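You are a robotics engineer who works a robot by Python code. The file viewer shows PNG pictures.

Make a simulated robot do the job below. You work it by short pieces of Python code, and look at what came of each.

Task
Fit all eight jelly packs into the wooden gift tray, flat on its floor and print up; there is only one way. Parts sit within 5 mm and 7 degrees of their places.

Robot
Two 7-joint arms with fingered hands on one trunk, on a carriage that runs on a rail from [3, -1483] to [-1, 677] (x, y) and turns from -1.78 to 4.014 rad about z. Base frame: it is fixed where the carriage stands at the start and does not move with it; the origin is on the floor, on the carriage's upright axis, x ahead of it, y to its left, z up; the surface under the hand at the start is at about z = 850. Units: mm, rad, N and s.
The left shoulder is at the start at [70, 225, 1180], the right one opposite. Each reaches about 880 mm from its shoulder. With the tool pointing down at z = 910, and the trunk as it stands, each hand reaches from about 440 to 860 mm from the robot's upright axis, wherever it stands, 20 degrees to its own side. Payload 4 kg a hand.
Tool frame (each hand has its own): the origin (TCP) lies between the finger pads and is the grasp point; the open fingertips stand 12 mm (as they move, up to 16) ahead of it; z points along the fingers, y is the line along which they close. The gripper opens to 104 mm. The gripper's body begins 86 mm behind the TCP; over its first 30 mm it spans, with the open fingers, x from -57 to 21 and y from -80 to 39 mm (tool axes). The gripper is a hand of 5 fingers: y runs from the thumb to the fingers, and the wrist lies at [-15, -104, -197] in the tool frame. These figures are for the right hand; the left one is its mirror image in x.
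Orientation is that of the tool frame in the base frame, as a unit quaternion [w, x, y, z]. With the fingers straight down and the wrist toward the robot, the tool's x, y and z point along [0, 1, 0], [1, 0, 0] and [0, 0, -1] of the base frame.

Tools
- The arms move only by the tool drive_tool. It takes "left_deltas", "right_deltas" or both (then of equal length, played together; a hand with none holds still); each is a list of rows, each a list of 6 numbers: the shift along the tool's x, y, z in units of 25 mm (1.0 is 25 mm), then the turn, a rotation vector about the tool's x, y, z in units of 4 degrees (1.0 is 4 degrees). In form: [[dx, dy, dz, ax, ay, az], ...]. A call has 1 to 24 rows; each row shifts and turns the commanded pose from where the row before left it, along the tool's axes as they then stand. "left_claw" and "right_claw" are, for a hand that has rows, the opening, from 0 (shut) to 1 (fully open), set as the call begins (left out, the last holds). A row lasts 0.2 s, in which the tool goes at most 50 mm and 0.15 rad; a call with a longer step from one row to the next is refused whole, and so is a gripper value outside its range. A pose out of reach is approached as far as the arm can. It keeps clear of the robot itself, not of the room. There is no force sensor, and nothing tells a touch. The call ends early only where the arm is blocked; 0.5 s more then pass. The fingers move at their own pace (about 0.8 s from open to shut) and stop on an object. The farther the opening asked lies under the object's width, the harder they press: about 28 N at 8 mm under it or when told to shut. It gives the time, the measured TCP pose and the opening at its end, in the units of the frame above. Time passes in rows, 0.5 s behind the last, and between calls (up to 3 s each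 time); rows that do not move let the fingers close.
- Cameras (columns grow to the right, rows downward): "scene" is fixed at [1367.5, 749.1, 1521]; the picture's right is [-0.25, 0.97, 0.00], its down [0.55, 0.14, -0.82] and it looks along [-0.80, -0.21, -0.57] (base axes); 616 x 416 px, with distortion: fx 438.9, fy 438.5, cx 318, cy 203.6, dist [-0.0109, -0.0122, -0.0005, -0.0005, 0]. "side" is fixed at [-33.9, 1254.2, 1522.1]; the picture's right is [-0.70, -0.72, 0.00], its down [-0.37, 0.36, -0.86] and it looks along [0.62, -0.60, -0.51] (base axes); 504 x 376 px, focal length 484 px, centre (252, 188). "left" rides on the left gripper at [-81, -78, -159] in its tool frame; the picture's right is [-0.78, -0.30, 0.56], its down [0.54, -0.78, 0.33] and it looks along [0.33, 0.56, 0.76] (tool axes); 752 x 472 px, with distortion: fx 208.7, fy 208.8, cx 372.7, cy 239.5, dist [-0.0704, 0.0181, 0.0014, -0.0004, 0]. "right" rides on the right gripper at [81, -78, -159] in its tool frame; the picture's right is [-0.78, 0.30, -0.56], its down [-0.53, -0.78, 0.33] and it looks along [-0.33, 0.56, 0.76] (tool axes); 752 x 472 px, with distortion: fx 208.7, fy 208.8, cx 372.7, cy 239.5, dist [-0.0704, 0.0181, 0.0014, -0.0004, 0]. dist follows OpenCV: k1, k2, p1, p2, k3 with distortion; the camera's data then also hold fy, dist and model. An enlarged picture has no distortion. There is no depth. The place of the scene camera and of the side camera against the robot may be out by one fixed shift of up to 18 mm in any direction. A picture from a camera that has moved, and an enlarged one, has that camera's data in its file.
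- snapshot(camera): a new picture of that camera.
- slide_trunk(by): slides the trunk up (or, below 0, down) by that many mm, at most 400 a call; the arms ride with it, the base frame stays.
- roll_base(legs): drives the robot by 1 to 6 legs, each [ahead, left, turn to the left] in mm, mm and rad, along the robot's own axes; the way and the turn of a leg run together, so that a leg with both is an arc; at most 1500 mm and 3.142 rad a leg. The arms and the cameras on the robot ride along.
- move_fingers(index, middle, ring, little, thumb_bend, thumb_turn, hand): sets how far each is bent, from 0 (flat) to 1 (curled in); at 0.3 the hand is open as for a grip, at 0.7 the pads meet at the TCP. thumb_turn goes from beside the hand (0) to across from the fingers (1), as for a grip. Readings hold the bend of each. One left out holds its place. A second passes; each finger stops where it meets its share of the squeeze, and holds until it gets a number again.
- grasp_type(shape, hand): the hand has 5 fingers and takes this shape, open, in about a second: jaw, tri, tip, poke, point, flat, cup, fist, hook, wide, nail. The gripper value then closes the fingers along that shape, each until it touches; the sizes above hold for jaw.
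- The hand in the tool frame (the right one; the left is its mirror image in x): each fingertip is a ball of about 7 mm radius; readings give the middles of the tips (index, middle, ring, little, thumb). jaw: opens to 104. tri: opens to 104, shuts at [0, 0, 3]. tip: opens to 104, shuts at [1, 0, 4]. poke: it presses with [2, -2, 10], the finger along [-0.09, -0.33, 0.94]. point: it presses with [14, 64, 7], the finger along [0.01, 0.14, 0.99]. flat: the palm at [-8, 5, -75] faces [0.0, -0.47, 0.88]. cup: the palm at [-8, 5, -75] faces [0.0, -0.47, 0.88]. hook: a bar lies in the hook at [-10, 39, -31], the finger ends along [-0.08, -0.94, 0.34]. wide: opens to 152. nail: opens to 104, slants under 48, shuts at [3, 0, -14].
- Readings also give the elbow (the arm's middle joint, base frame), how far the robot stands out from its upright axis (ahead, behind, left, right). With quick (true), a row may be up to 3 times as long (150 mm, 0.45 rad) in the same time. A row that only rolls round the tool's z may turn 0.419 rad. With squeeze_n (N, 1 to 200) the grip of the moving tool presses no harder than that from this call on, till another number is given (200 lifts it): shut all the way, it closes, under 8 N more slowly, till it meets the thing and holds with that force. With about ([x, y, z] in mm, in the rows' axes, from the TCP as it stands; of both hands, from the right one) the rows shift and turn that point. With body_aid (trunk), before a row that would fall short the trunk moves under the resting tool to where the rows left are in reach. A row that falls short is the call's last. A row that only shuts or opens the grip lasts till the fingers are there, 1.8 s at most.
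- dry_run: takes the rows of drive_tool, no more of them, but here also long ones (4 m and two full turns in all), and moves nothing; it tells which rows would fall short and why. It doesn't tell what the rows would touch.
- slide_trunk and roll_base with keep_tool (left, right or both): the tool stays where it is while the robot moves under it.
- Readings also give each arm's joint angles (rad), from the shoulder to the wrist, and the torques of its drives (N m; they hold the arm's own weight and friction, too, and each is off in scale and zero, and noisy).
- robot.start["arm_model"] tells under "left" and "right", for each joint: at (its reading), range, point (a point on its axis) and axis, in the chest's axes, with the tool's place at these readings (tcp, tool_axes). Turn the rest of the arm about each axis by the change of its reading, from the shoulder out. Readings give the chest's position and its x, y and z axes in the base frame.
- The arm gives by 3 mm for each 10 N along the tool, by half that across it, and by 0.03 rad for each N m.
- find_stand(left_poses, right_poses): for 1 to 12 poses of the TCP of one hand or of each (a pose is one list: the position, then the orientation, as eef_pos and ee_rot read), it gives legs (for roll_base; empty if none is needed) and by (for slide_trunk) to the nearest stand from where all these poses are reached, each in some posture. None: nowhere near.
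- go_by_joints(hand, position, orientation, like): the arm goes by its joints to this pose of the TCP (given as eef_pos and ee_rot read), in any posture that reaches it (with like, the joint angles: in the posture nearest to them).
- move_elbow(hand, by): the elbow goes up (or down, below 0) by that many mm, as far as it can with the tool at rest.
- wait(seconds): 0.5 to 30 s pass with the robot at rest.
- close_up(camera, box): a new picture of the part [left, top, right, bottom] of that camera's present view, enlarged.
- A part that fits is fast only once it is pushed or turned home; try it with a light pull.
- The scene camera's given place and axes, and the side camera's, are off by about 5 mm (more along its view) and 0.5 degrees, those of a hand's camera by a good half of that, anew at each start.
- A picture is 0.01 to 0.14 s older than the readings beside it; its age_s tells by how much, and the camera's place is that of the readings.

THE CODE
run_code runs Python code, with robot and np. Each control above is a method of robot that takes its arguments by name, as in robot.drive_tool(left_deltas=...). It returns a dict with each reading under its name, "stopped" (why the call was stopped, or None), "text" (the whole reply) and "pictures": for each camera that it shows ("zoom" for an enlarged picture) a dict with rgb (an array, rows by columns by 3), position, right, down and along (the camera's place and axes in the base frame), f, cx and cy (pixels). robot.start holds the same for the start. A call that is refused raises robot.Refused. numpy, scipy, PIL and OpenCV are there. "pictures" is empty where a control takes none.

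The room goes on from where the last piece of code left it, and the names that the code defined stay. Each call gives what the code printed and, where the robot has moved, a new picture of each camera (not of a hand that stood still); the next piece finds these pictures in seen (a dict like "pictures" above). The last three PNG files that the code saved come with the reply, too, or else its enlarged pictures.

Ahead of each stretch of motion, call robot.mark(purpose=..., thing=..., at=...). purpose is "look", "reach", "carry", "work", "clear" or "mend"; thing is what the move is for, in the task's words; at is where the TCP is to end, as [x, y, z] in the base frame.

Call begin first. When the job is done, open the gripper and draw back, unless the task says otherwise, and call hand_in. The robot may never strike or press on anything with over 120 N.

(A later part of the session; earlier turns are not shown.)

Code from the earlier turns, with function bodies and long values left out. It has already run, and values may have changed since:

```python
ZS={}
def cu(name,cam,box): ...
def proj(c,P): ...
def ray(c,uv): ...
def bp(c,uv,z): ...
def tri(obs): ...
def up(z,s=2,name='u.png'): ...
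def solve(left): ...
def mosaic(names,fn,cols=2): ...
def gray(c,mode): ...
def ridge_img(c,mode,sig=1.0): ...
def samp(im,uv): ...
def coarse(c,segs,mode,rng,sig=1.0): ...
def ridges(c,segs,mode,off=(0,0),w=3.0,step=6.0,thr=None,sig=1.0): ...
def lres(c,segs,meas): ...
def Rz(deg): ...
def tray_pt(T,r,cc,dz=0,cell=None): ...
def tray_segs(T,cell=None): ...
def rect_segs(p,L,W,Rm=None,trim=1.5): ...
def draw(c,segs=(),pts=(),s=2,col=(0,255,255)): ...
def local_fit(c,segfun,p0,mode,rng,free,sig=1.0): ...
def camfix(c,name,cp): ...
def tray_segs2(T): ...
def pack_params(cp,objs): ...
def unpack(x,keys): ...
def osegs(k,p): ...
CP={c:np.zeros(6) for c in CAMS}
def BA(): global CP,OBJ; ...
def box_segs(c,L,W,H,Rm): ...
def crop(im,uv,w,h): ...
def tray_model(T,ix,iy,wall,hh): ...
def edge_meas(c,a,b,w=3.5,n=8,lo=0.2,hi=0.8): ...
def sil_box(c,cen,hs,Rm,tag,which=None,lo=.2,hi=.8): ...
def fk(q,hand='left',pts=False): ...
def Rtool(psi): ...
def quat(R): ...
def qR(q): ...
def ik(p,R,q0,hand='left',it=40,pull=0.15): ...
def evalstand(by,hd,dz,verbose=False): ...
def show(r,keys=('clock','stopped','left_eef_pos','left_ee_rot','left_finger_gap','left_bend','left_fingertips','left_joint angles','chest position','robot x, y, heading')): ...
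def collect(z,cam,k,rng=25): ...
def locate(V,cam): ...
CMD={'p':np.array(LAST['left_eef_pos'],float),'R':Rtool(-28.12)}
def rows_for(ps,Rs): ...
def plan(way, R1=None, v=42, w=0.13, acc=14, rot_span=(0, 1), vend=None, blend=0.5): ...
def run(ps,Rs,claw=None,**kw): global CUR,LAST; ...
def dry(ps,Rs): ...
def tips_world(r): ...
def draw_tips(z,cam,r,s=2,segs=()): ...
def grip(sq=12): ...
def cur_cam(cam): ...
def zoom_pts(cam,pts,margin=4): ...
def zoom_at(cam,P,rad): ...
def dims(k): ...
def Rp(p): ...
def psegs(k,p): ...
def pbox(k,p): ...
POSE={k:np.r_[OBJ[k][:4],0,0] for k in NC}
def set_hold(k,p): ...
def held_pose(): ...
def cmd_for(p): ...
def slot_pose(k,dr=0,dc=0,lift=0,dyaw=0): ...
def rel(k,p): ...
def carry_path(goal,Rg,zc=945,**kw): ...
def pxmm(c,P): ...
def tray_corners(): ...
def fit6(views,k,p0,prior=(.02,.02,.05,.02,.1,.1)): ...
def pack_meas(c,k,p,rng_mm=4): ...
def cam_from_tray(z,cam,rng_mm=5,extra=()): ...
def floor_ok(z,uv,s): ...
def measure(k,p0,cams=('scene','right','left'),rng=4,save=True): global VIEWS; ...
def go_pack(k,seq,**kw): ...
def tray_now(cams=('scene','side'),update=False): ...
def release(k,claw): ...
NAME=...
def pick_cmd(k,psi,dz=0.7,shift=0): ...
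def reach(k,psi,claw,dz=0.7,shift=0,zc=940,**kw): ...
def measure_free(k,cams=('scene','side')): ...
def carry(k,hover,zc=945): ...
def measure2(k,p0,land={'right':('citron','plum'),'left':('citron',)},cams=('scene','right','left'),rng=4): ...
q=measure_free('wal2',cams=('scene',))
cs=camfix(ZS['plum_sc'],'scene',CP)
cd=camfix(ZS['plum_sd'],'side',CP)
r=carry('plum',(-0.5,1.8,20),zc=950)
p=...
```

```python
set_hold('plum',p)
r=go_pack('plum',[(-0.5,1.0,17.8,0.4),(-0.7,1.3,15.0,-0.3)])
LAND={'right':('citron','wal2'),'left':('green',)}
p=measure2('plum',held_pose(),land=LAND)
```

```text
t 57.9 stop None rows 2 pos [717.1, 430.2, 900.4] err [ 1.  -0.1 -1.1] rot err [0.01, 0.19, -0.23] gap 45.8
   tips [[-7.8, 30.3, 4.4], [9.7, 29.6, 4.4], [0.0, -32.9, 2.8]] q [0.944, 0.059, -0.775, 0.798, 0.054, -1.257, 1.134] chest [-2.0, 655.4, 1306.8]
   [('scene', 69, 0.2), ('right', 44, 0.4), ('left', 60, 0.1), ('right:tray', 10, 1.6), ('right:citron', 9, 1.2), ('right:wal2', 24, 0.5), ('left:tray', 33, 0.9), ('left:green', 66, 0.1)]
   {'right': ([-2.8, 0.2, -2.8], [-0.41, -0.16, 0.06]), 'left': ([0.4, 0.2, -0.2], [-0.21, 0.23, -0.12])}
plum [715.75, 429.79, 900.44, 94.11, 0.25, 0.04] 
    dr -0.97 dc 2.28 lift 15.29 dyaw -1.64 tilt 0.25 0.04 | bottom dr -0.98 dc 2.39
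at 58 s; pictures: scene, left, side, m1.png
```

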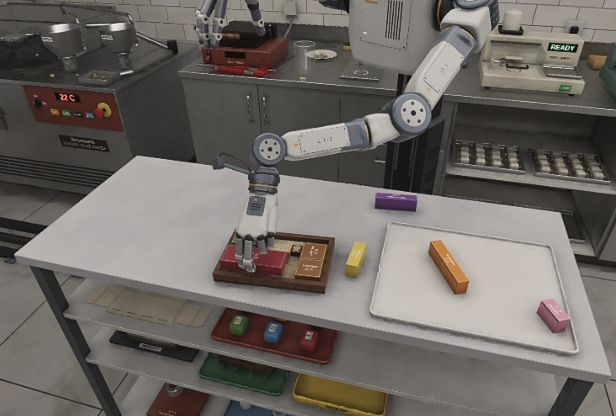

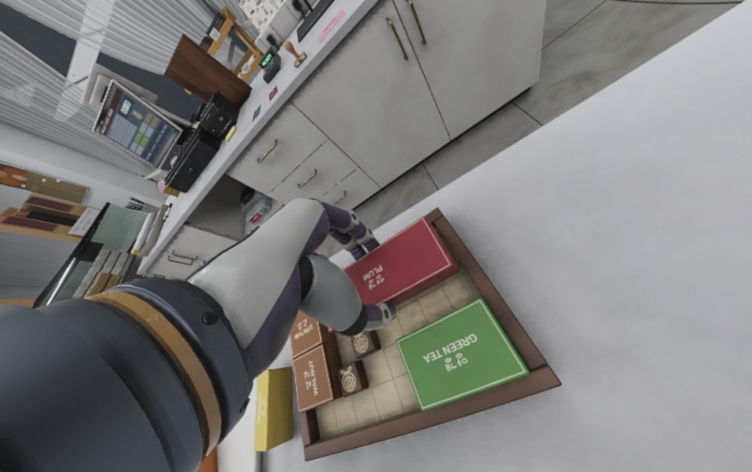

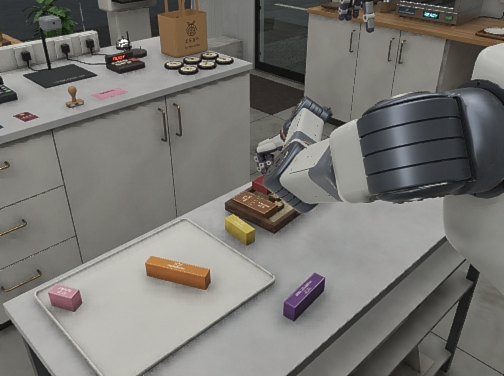

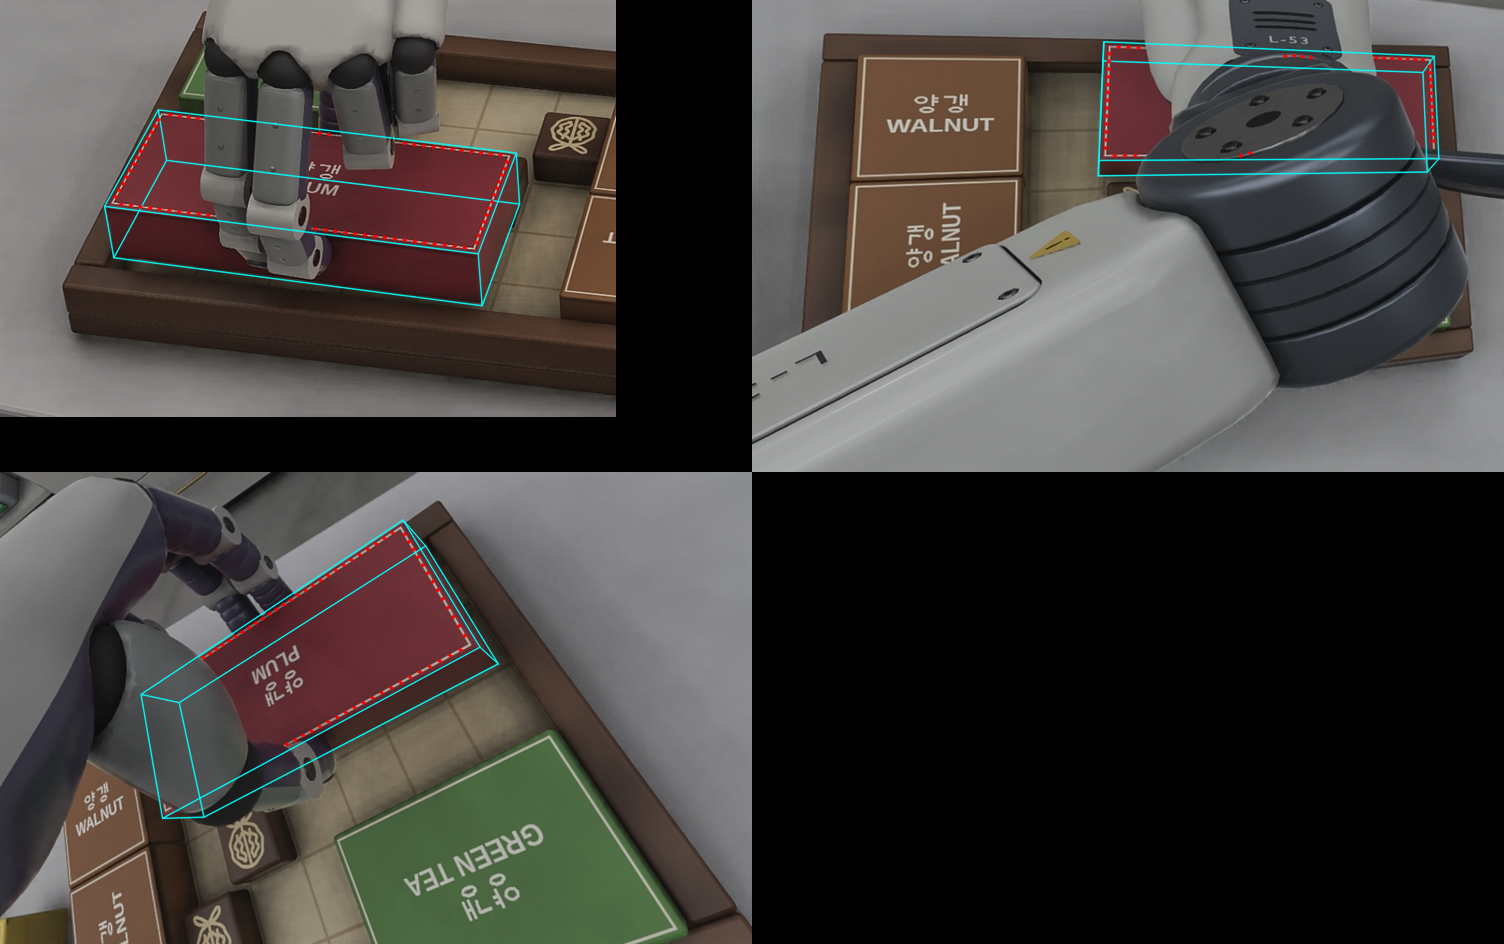

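```python
set_hold('plum',p)
r=go_pack('plum',[(-0.85,2.2,14.8,-1.0),(-0.85,2.1,14.1,-1.0)])
LAND={'right':('wal2',),'left':('green',)}
p=measure2('plum',held_pose(),land=LAND)
```

```text
t 58.5 stop None rows 2 pos [717.1, 429.8, 899.5] err [ 0.8 -0.4 -0.8] rot err [-0.3, 0.12, 0.02] gap 45.8
   tips [[-7.8, 30.3, 4.4], [9.7, 29.6, 4.4], [0.0, -32.9, 2.8]] q [0.942, 0.058, -0.771, 0.794, 0.049, -1.255, 1.15] chest [-2.0, 655.1, 1306.8]
   [('scene', 69, 0.3), ('right', 41, 0.4), ('left', 60, 0.1), ('right:tray', 12, 3.0), ('right:wal2', 52, 0.4), ('left:tray', 41, 1.3), ('left:green', 66, 0.2)]
   {'right': ([-0.9, 0.0, -2.0], [-0.42, -0.36, 0.04]), 'left': ([1.3, 1.2, 1.0], [-0.16, 0.34, -0.21])}
plum [715.94, 428.95, 899.64, 94.85, -0.23, -0.04] 
    dr -0.86 dc 1.42 lift 14.49 dyaw -0.90 tilt -0.23 -0.04 | bottom dr -0.85 dc 1.33
at 58 s; pictures: scene, side, m1.png
```

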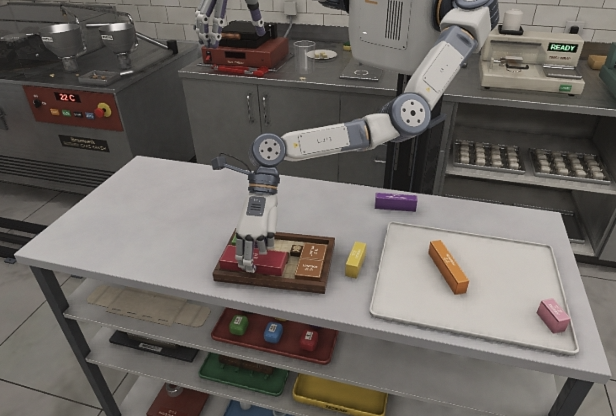

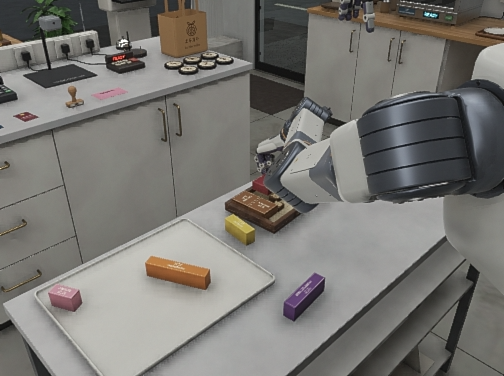

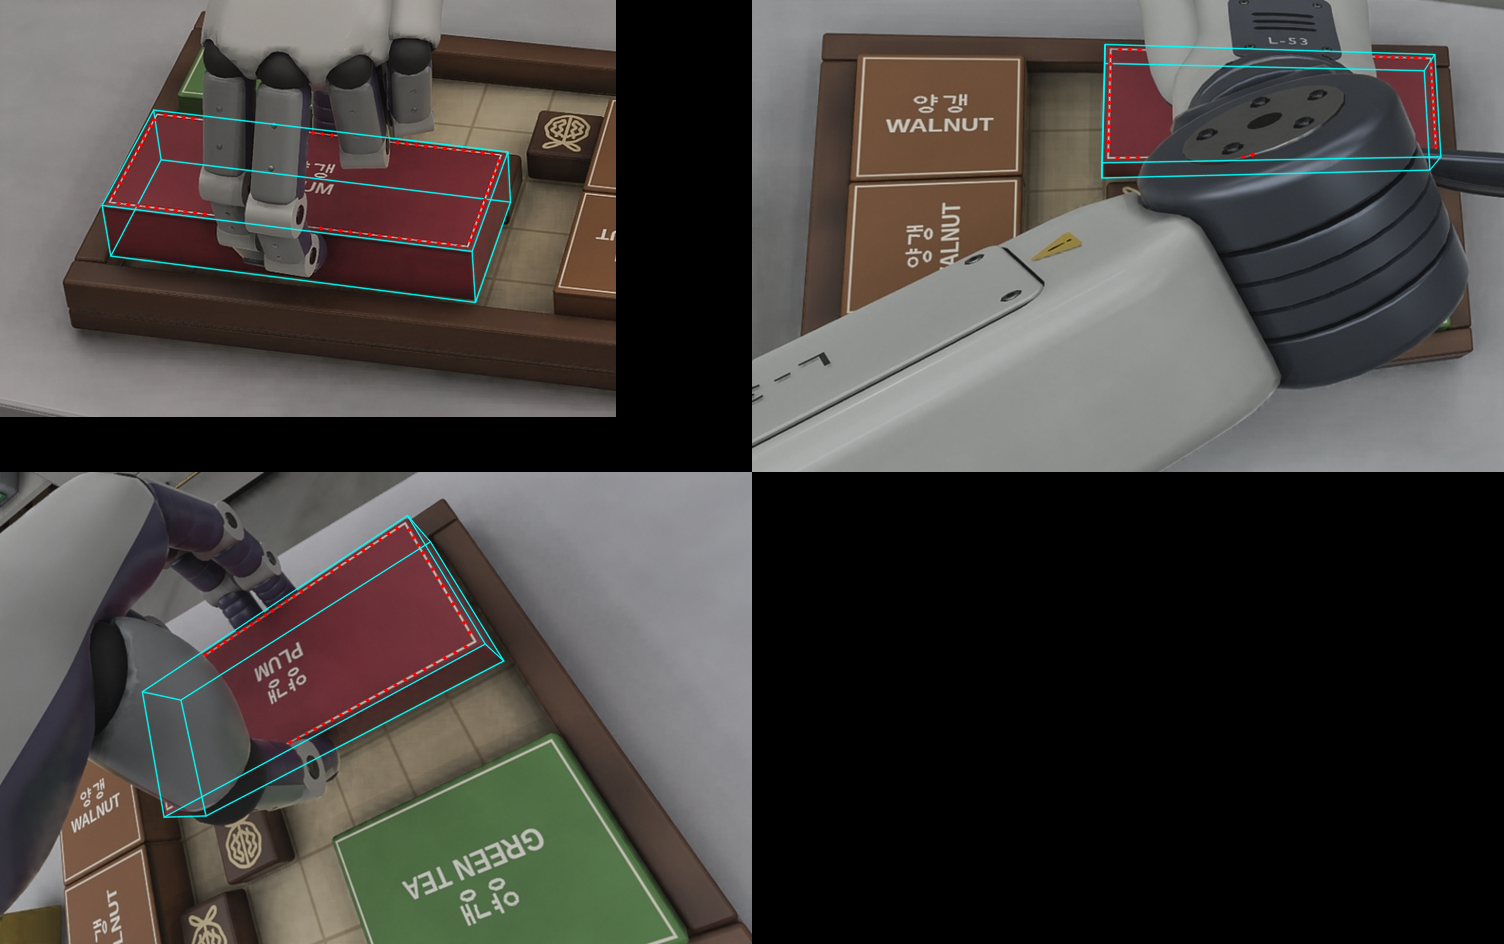

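```python
set_hold('plum',p)
r=go_pack('plum',[(-0.95,1.4,13.3,-0.8),(-0.95,1.4,11.5,-0.8),(-0.9,1.3,9.5,-0.8)])
p=measure2('plum',held_pose(),land=LAND)
```

```text
t 59.3 stop None rows 3 pos [717.0, 430.6, 895.6] err [0.8 0.5 0.3] rot err [0.04, 0.19, -0.08] gap 45.8
   tips [[-7.8, 30.3, 4.4], [9.7, 29.6, 4.4], [0.0, -32.9, 2.8]] q [0.948, 0.047, -0.775, 0.764, 0.045, -1.241, 1.148] chest [-2.0, 655.3, 1306.8]
   [('scene', 70, 0.3), ('right', 40, 0.4), ('left', 60, 0.1), ('right:tray', 10, 2.4), ('right:wal2', 52, 0.3), ('left:tray', 32, 1.1), ('left:green', 66, 0.2)]
   {'right': ([0.7, -1.8, 0.0], [-0.41, -0.28, 0.06]), 'left': ([0.3, 0.1, 0.9], [-0.27, 0.34, -0.12])}
plum [716.46, 429.23, 894.32, 94.95, 0.37, 0.21] 
    dr -0.32 dc 1.66 lift 9.17 dyaw -0.80 tilt 0.37 0.21 | bottom dr -0.39 dc 1.82
at 59 s; pictures: scene, left, side, m1.png
```

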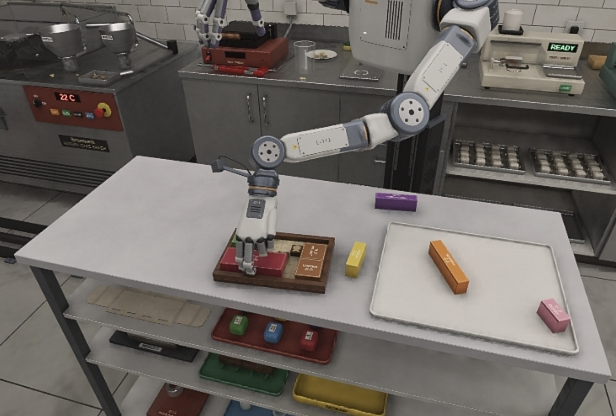

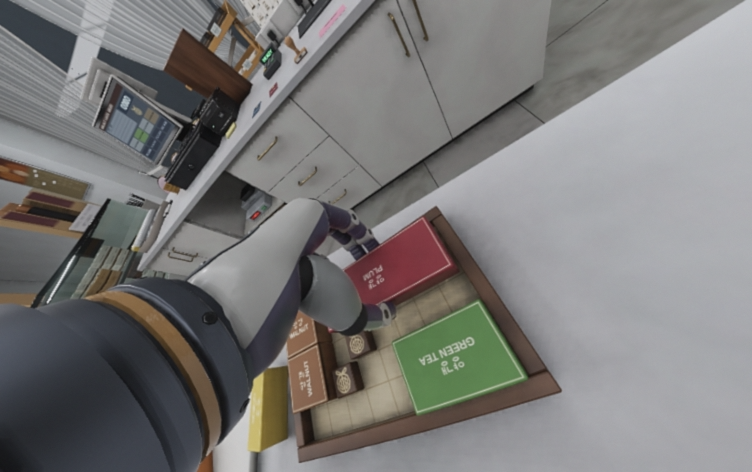

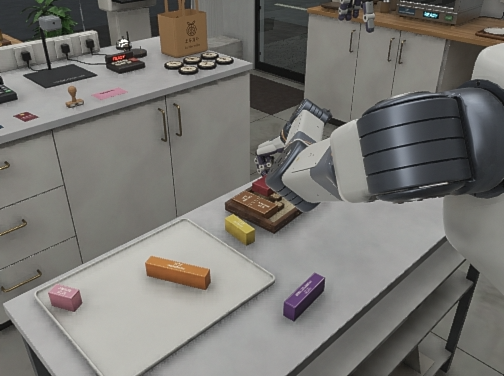

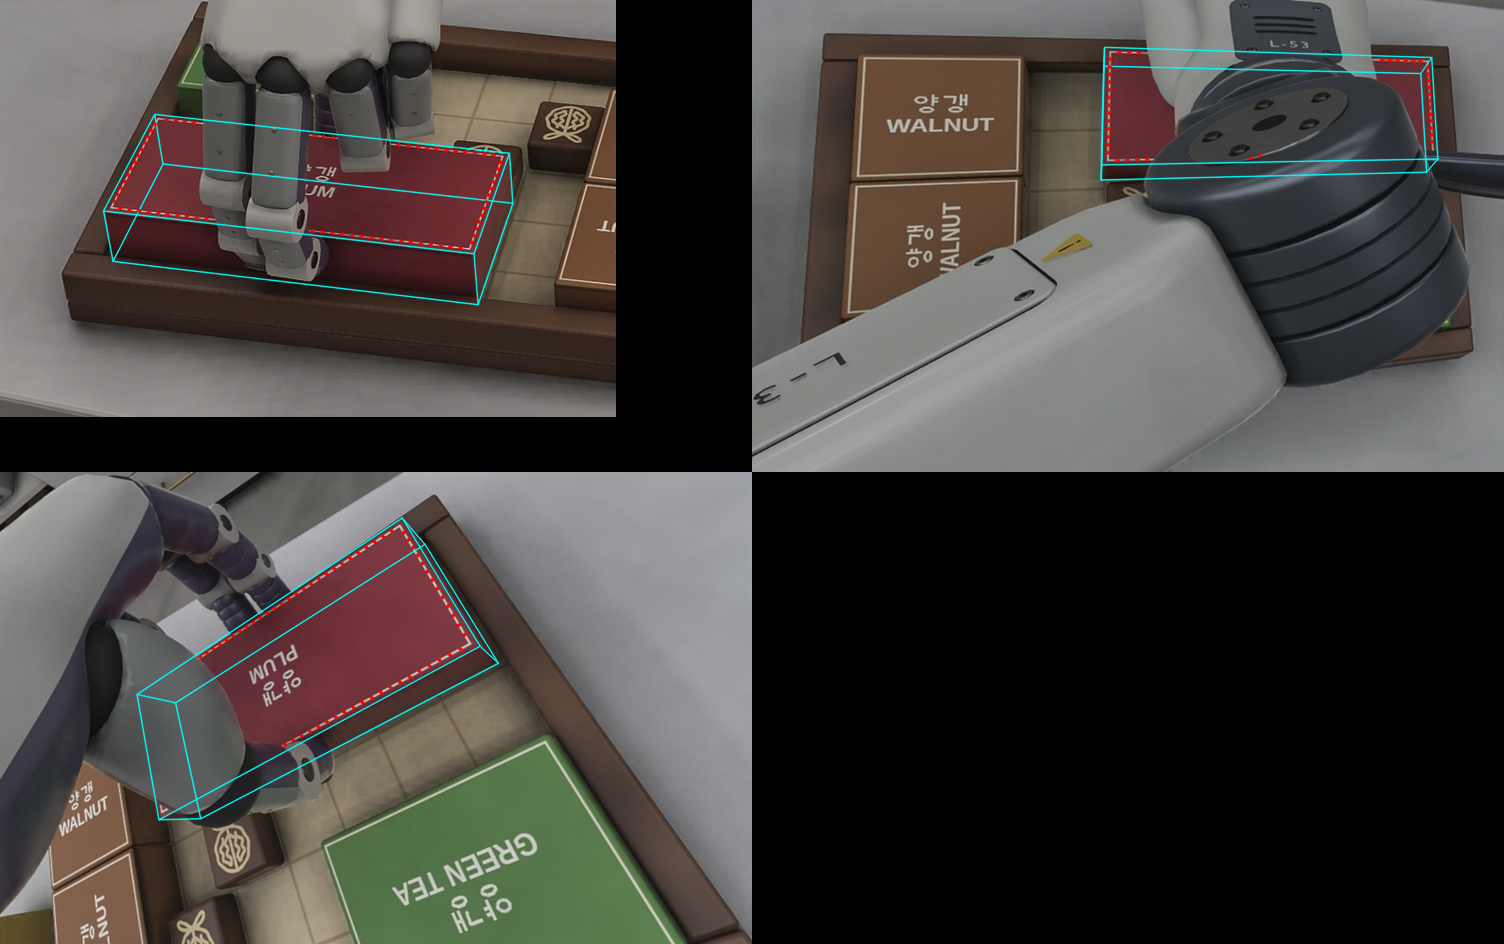

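```python
set_hold('plum',p)
r=go_pack('plum',[(-0.3,1.0,6.8,-0.5),(0.0,0.2,4.2,-0.2),(0.5,-0.2,2.2,0.0),(0.9,-0.3,1.0,0.0)])
p=measure2('plum',held_pose(),land=LAND); tray_now(cams=('scene',))
```

```text
t 60.4 stop None rows 4 pos [717.2, 428.2, 888.5] err [-0.4 -0.   1.4] rot err [-0.16, 0.29, 0.01] gap 45.8
   tips [[-8.7, 28.4, 3.9], [9.7, 29.6, 4.4], [0.0, -32.9, 2.8]] q [0.951, 0.031, -0.773, 0.719, 0.033, -1.215, 1.175] chest [-2.5, 655.3, 1306.9]
   [('scene', 69, 0.3), ('right', 42, 0.3), ('left', 59, 0.2), ('right:tray', 20, 2.9), ('right:wal2', 52, 0.6), ('left:tray', 24, 1.1), ('left:green', 66, 0.1)]
   {'right': ([0.5, -0.8, 0.8], [-0.42, -0.3, 0.02]), 'left': ([0.4, -1.1, 0.4], [-0.32, 0.3, -0.1])}
plum [717.57, 427.35, 887.57, 95.83, -0.2, -0.08] 
    dr 0.59 dc -0.33 lift 2.42 dyaw 0.07 tilt -0.20 -0.08 | bottom dr 0.62 dc -0.41
tray moved [-0.03, 0.02, 0.0] [37]
at 60 s; pictures: scene, left, side, m1.png
```

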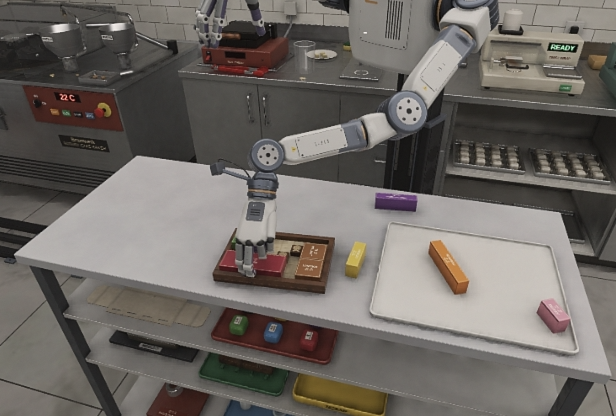

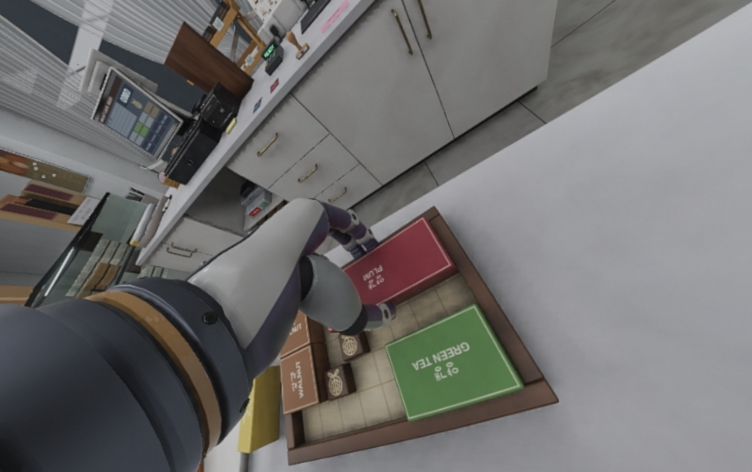

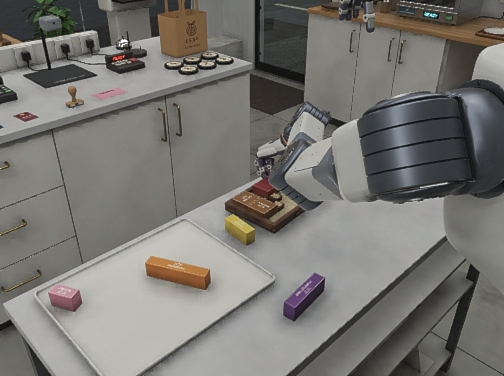

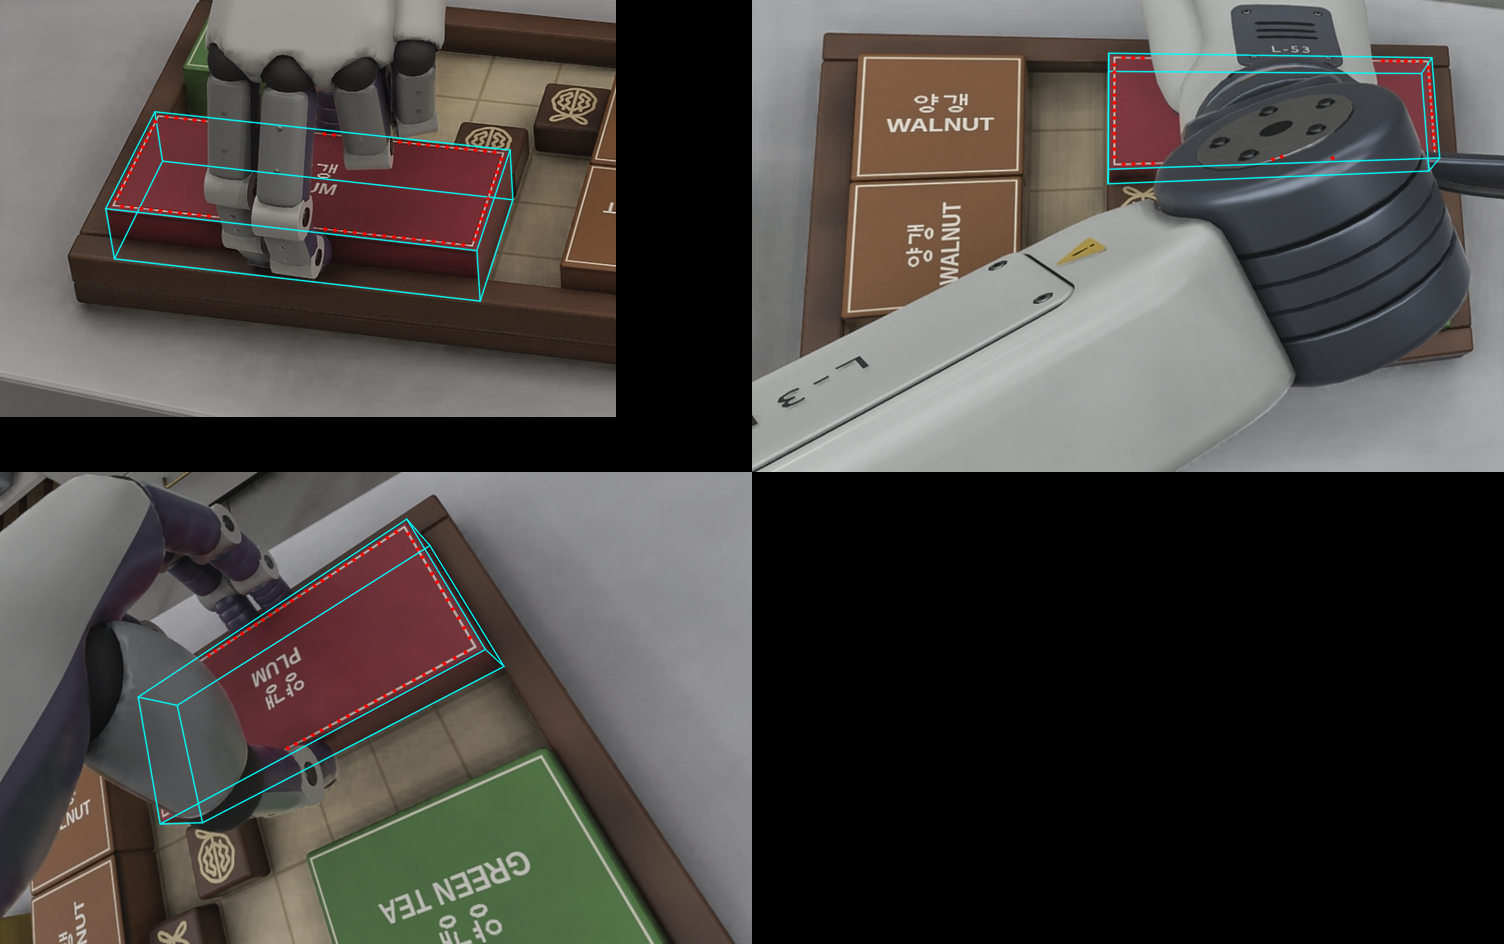

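```python
def release(k,claw,shift=0.0):
    robot.mark(purpose='clear',thing=NAME[k],at=[float(x) for x in CMD['p']+[0,0,50]])
    return run([CMD['p']+CMD['R'][:,1]*shift],[CMD['R']],claw=claw)
r=release('plum',0.59,1.0)
p=measure2('plum',slot_pose('plum'),land=LAND); tray_now(cams=('scene',)); POSE['plum']=p
```

```text
t 61.7 stop None rows 1 pos [718.1, 428.8, 886.6] err [-0.5  0.5 -0.5] rot err [-0.16, 0.29, 0.01] gap 62.8
   tips [[-8.6, 37.7, 4.1], [9.2, 37.9, 4.5], [1.1, -39.2, 3.4]] q [0.955, 0.028, -0.773, 0.709, 0.035, -1.208, 1.173] chest [-2.4, 655.2, 1306.8]
   [('scene', 64, 0.4), ('right', 46, 0.4), ('left', 60, 0.1), ('right:tray', 20, 3.0), ('right:wal2', 52, 0.3), ('left:tray', 21, 1.2), ('left:green', 66, 0.2)]
   {'right': ([-0.3, -1.0, 0.4], [-0.44, -0.22, -0.01]), 'left': ([0.9, 0.1, 0.1], [-0.25, 0.4, -0.11])}
plum [717.03, 427.36, 884.99, 95.84, -0.07, 0.02] 
    dr 0.06 dc -0.27 lift -0.16 dyaw 0.09 tilt -0.07 0.02 | bottom dr 0.05 dc -0.30
tray moved [-0.01, -0.01, 0.04] [19]
at 62 s; pictures: scene, left, side, m1.png
```

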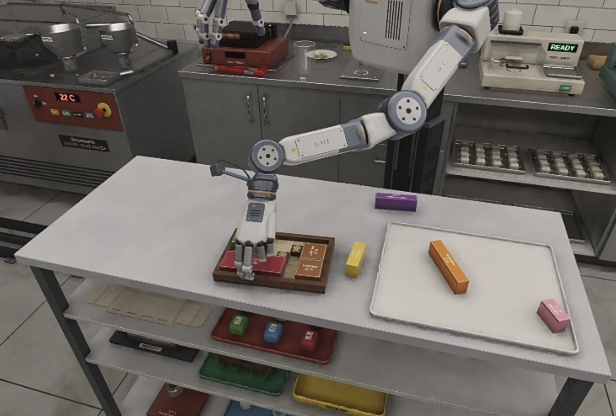

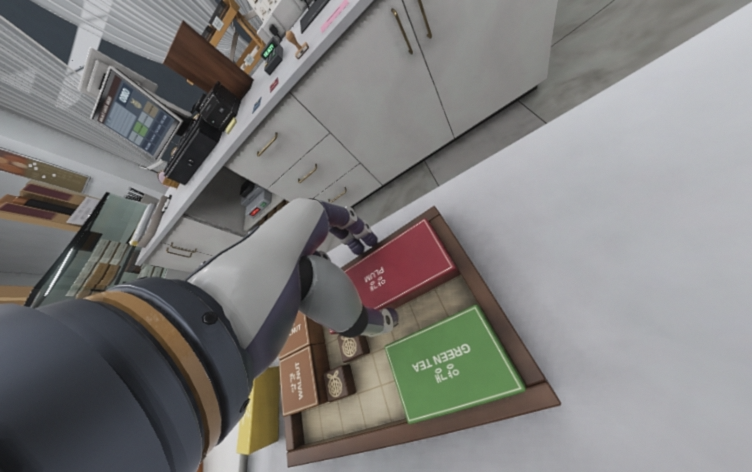

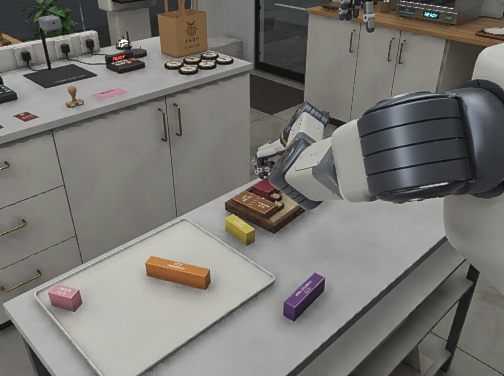

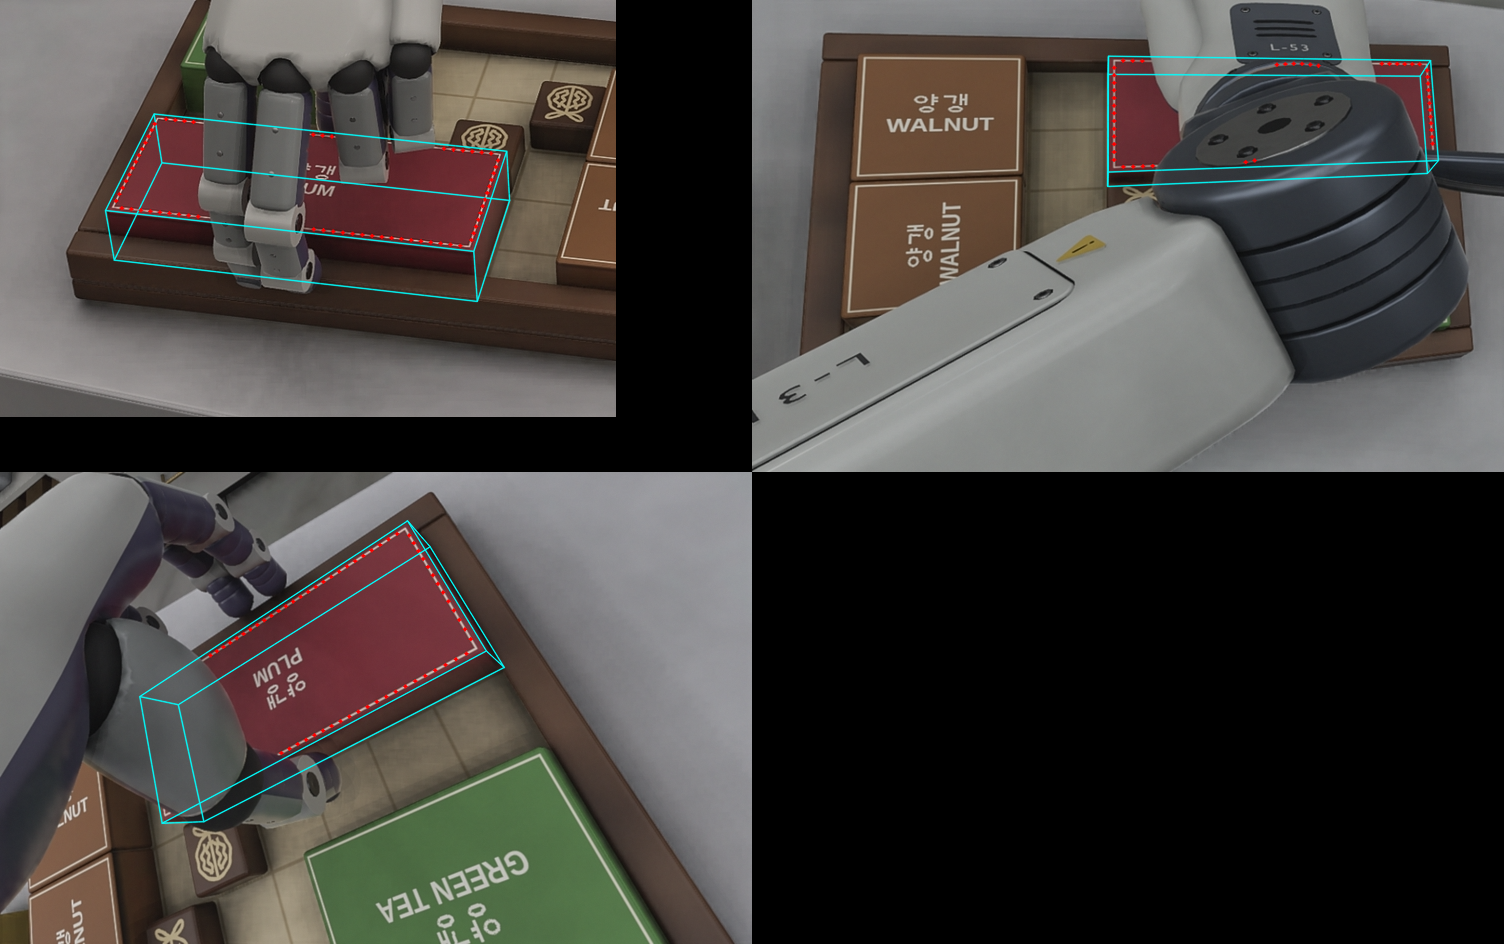

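```python
r=reach('berry',POSE['berry'][3]-90,None,dz=-1.5,zc=945)
if r is not None and r['stopped'] is None:
    r=grip(10)
    p=measure_free('berry')
```

```text
t 66.4 stop None rows 21 pos [701.8, 1031.0, 886.3] err [-1.8  0.8 -1.2] rot err [-0.0, 0.0, -0.16] gap 62.3
   tips [[-8.6, 37.7, 4.1], [9.2, 37.9, 4.5], [1.1, -39.2, 3.4]] q [0.311, 1.124, -0.244, 0.745, 1.873, -1.19, -1.473] chest [-2.3, 655.3, 1306.6]
t 68.5 stop None rows 1 pos [702.8, 1029.9, 886.5] err [-0.8 -0.3 -1. ] rot err [0.11, 0.03, -0.05] gap 20.7
   tips [[-8.1, 15.9, 4.1], [10.0, 16.9, 4.6], [-0.2, -19.3, 3.5]] q [0.309, 1.126, -0.244, 0.747, 1.873, -1.189, -1.471] chest [-2.5, 655.3, 1306.6]
berry moved [-0.71, 0.9, -0.47, -1.22, 1.17, 0.46] [16, 1]
at 69 s; pictures: scene, left, side, m1.png
```

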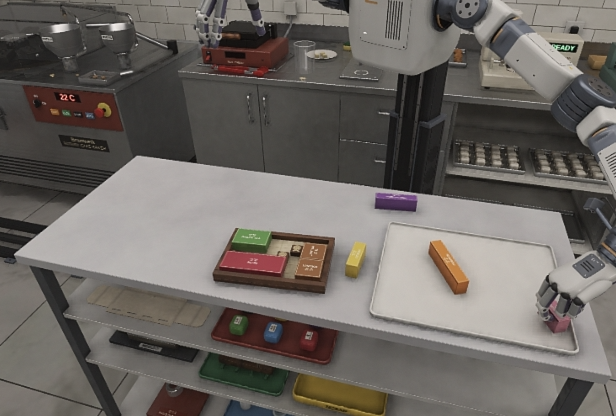

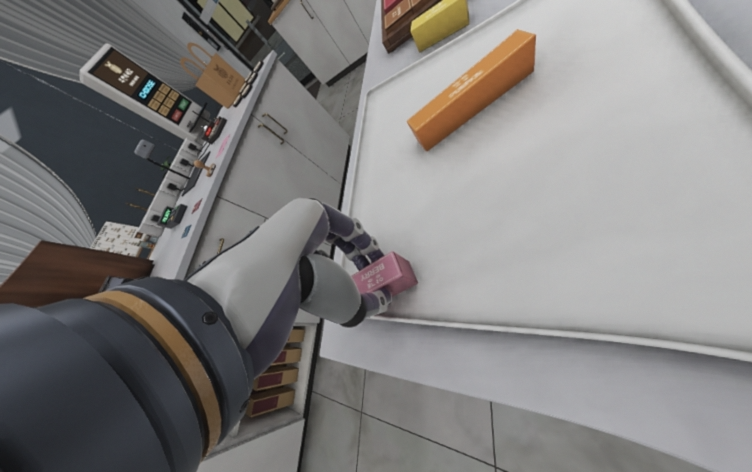

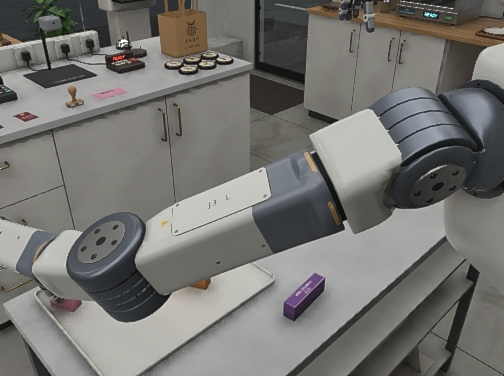

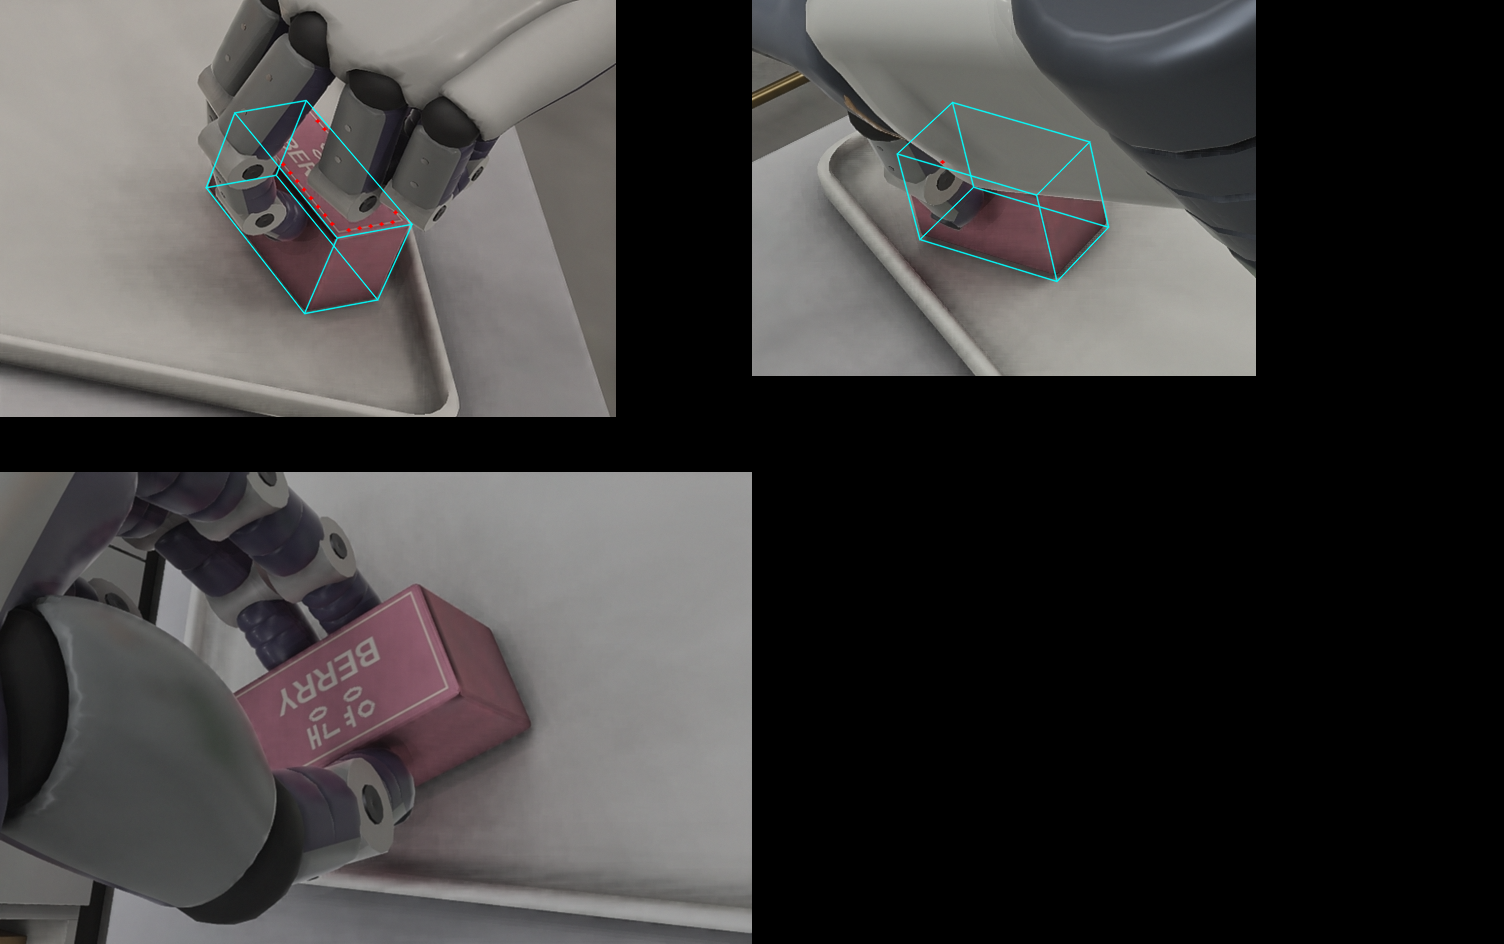

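```python
p[4:]=0; p[2]=POSE['berry'][2]
set_hold('berry',p)
r=carry('berry',(-1.5,0.3,28.5),zc=965)
LAND={'right':('wal2','plum'),'left':('green','plum')}
if r is not None: p=measure2('berry',held_pose(),land=LAND)
```

```text
t 73.0 stop None rows 20 pos [644.8, 463.6, 923.2] err [-0.8  0.7 -1. ] rot err [0.07, 0.25, -0.15] gap 20.8
   tips [[-9.2, 15.5, 4.4], [8.2, 15.0, 2.1], [-0.7, -20.3, 3.1]] q [0.775, 0.201, -0.796, 1.304, 0.04, -1.569, 1.243] chest [-1.2, 656.0, 1305.7]
   [('scene', 9, 0.6), ('right', 5, 9.8), ('left', 22, 0.2), ('right:tray', 25, 1.5), ('right:wal2', 44, 0.2), ('right:plum', 70, 0.2), ('left:tray', 44, 0.4), ('left:green', 66, 0.2), ('left:plum', 75, 0.1)]
   {'right': ([-3.1, -0.6, -0.8], [-0.41, 0.04, 0.01]), 'left': ([-0.7, -0.4, 1.3], [-0.25, 0.4, -0.07])}
berry [644.97, 460.89, 924.89, 96.25, 1.14, 1.56] 
    dr -0.55 dc -0.31 lift 27.74 dyaw 0.50 tilt 1.14 1.56 | bottom dr -1.45 dc 0.50
at 73 s; pictures: scene, left, side, m1.png
```

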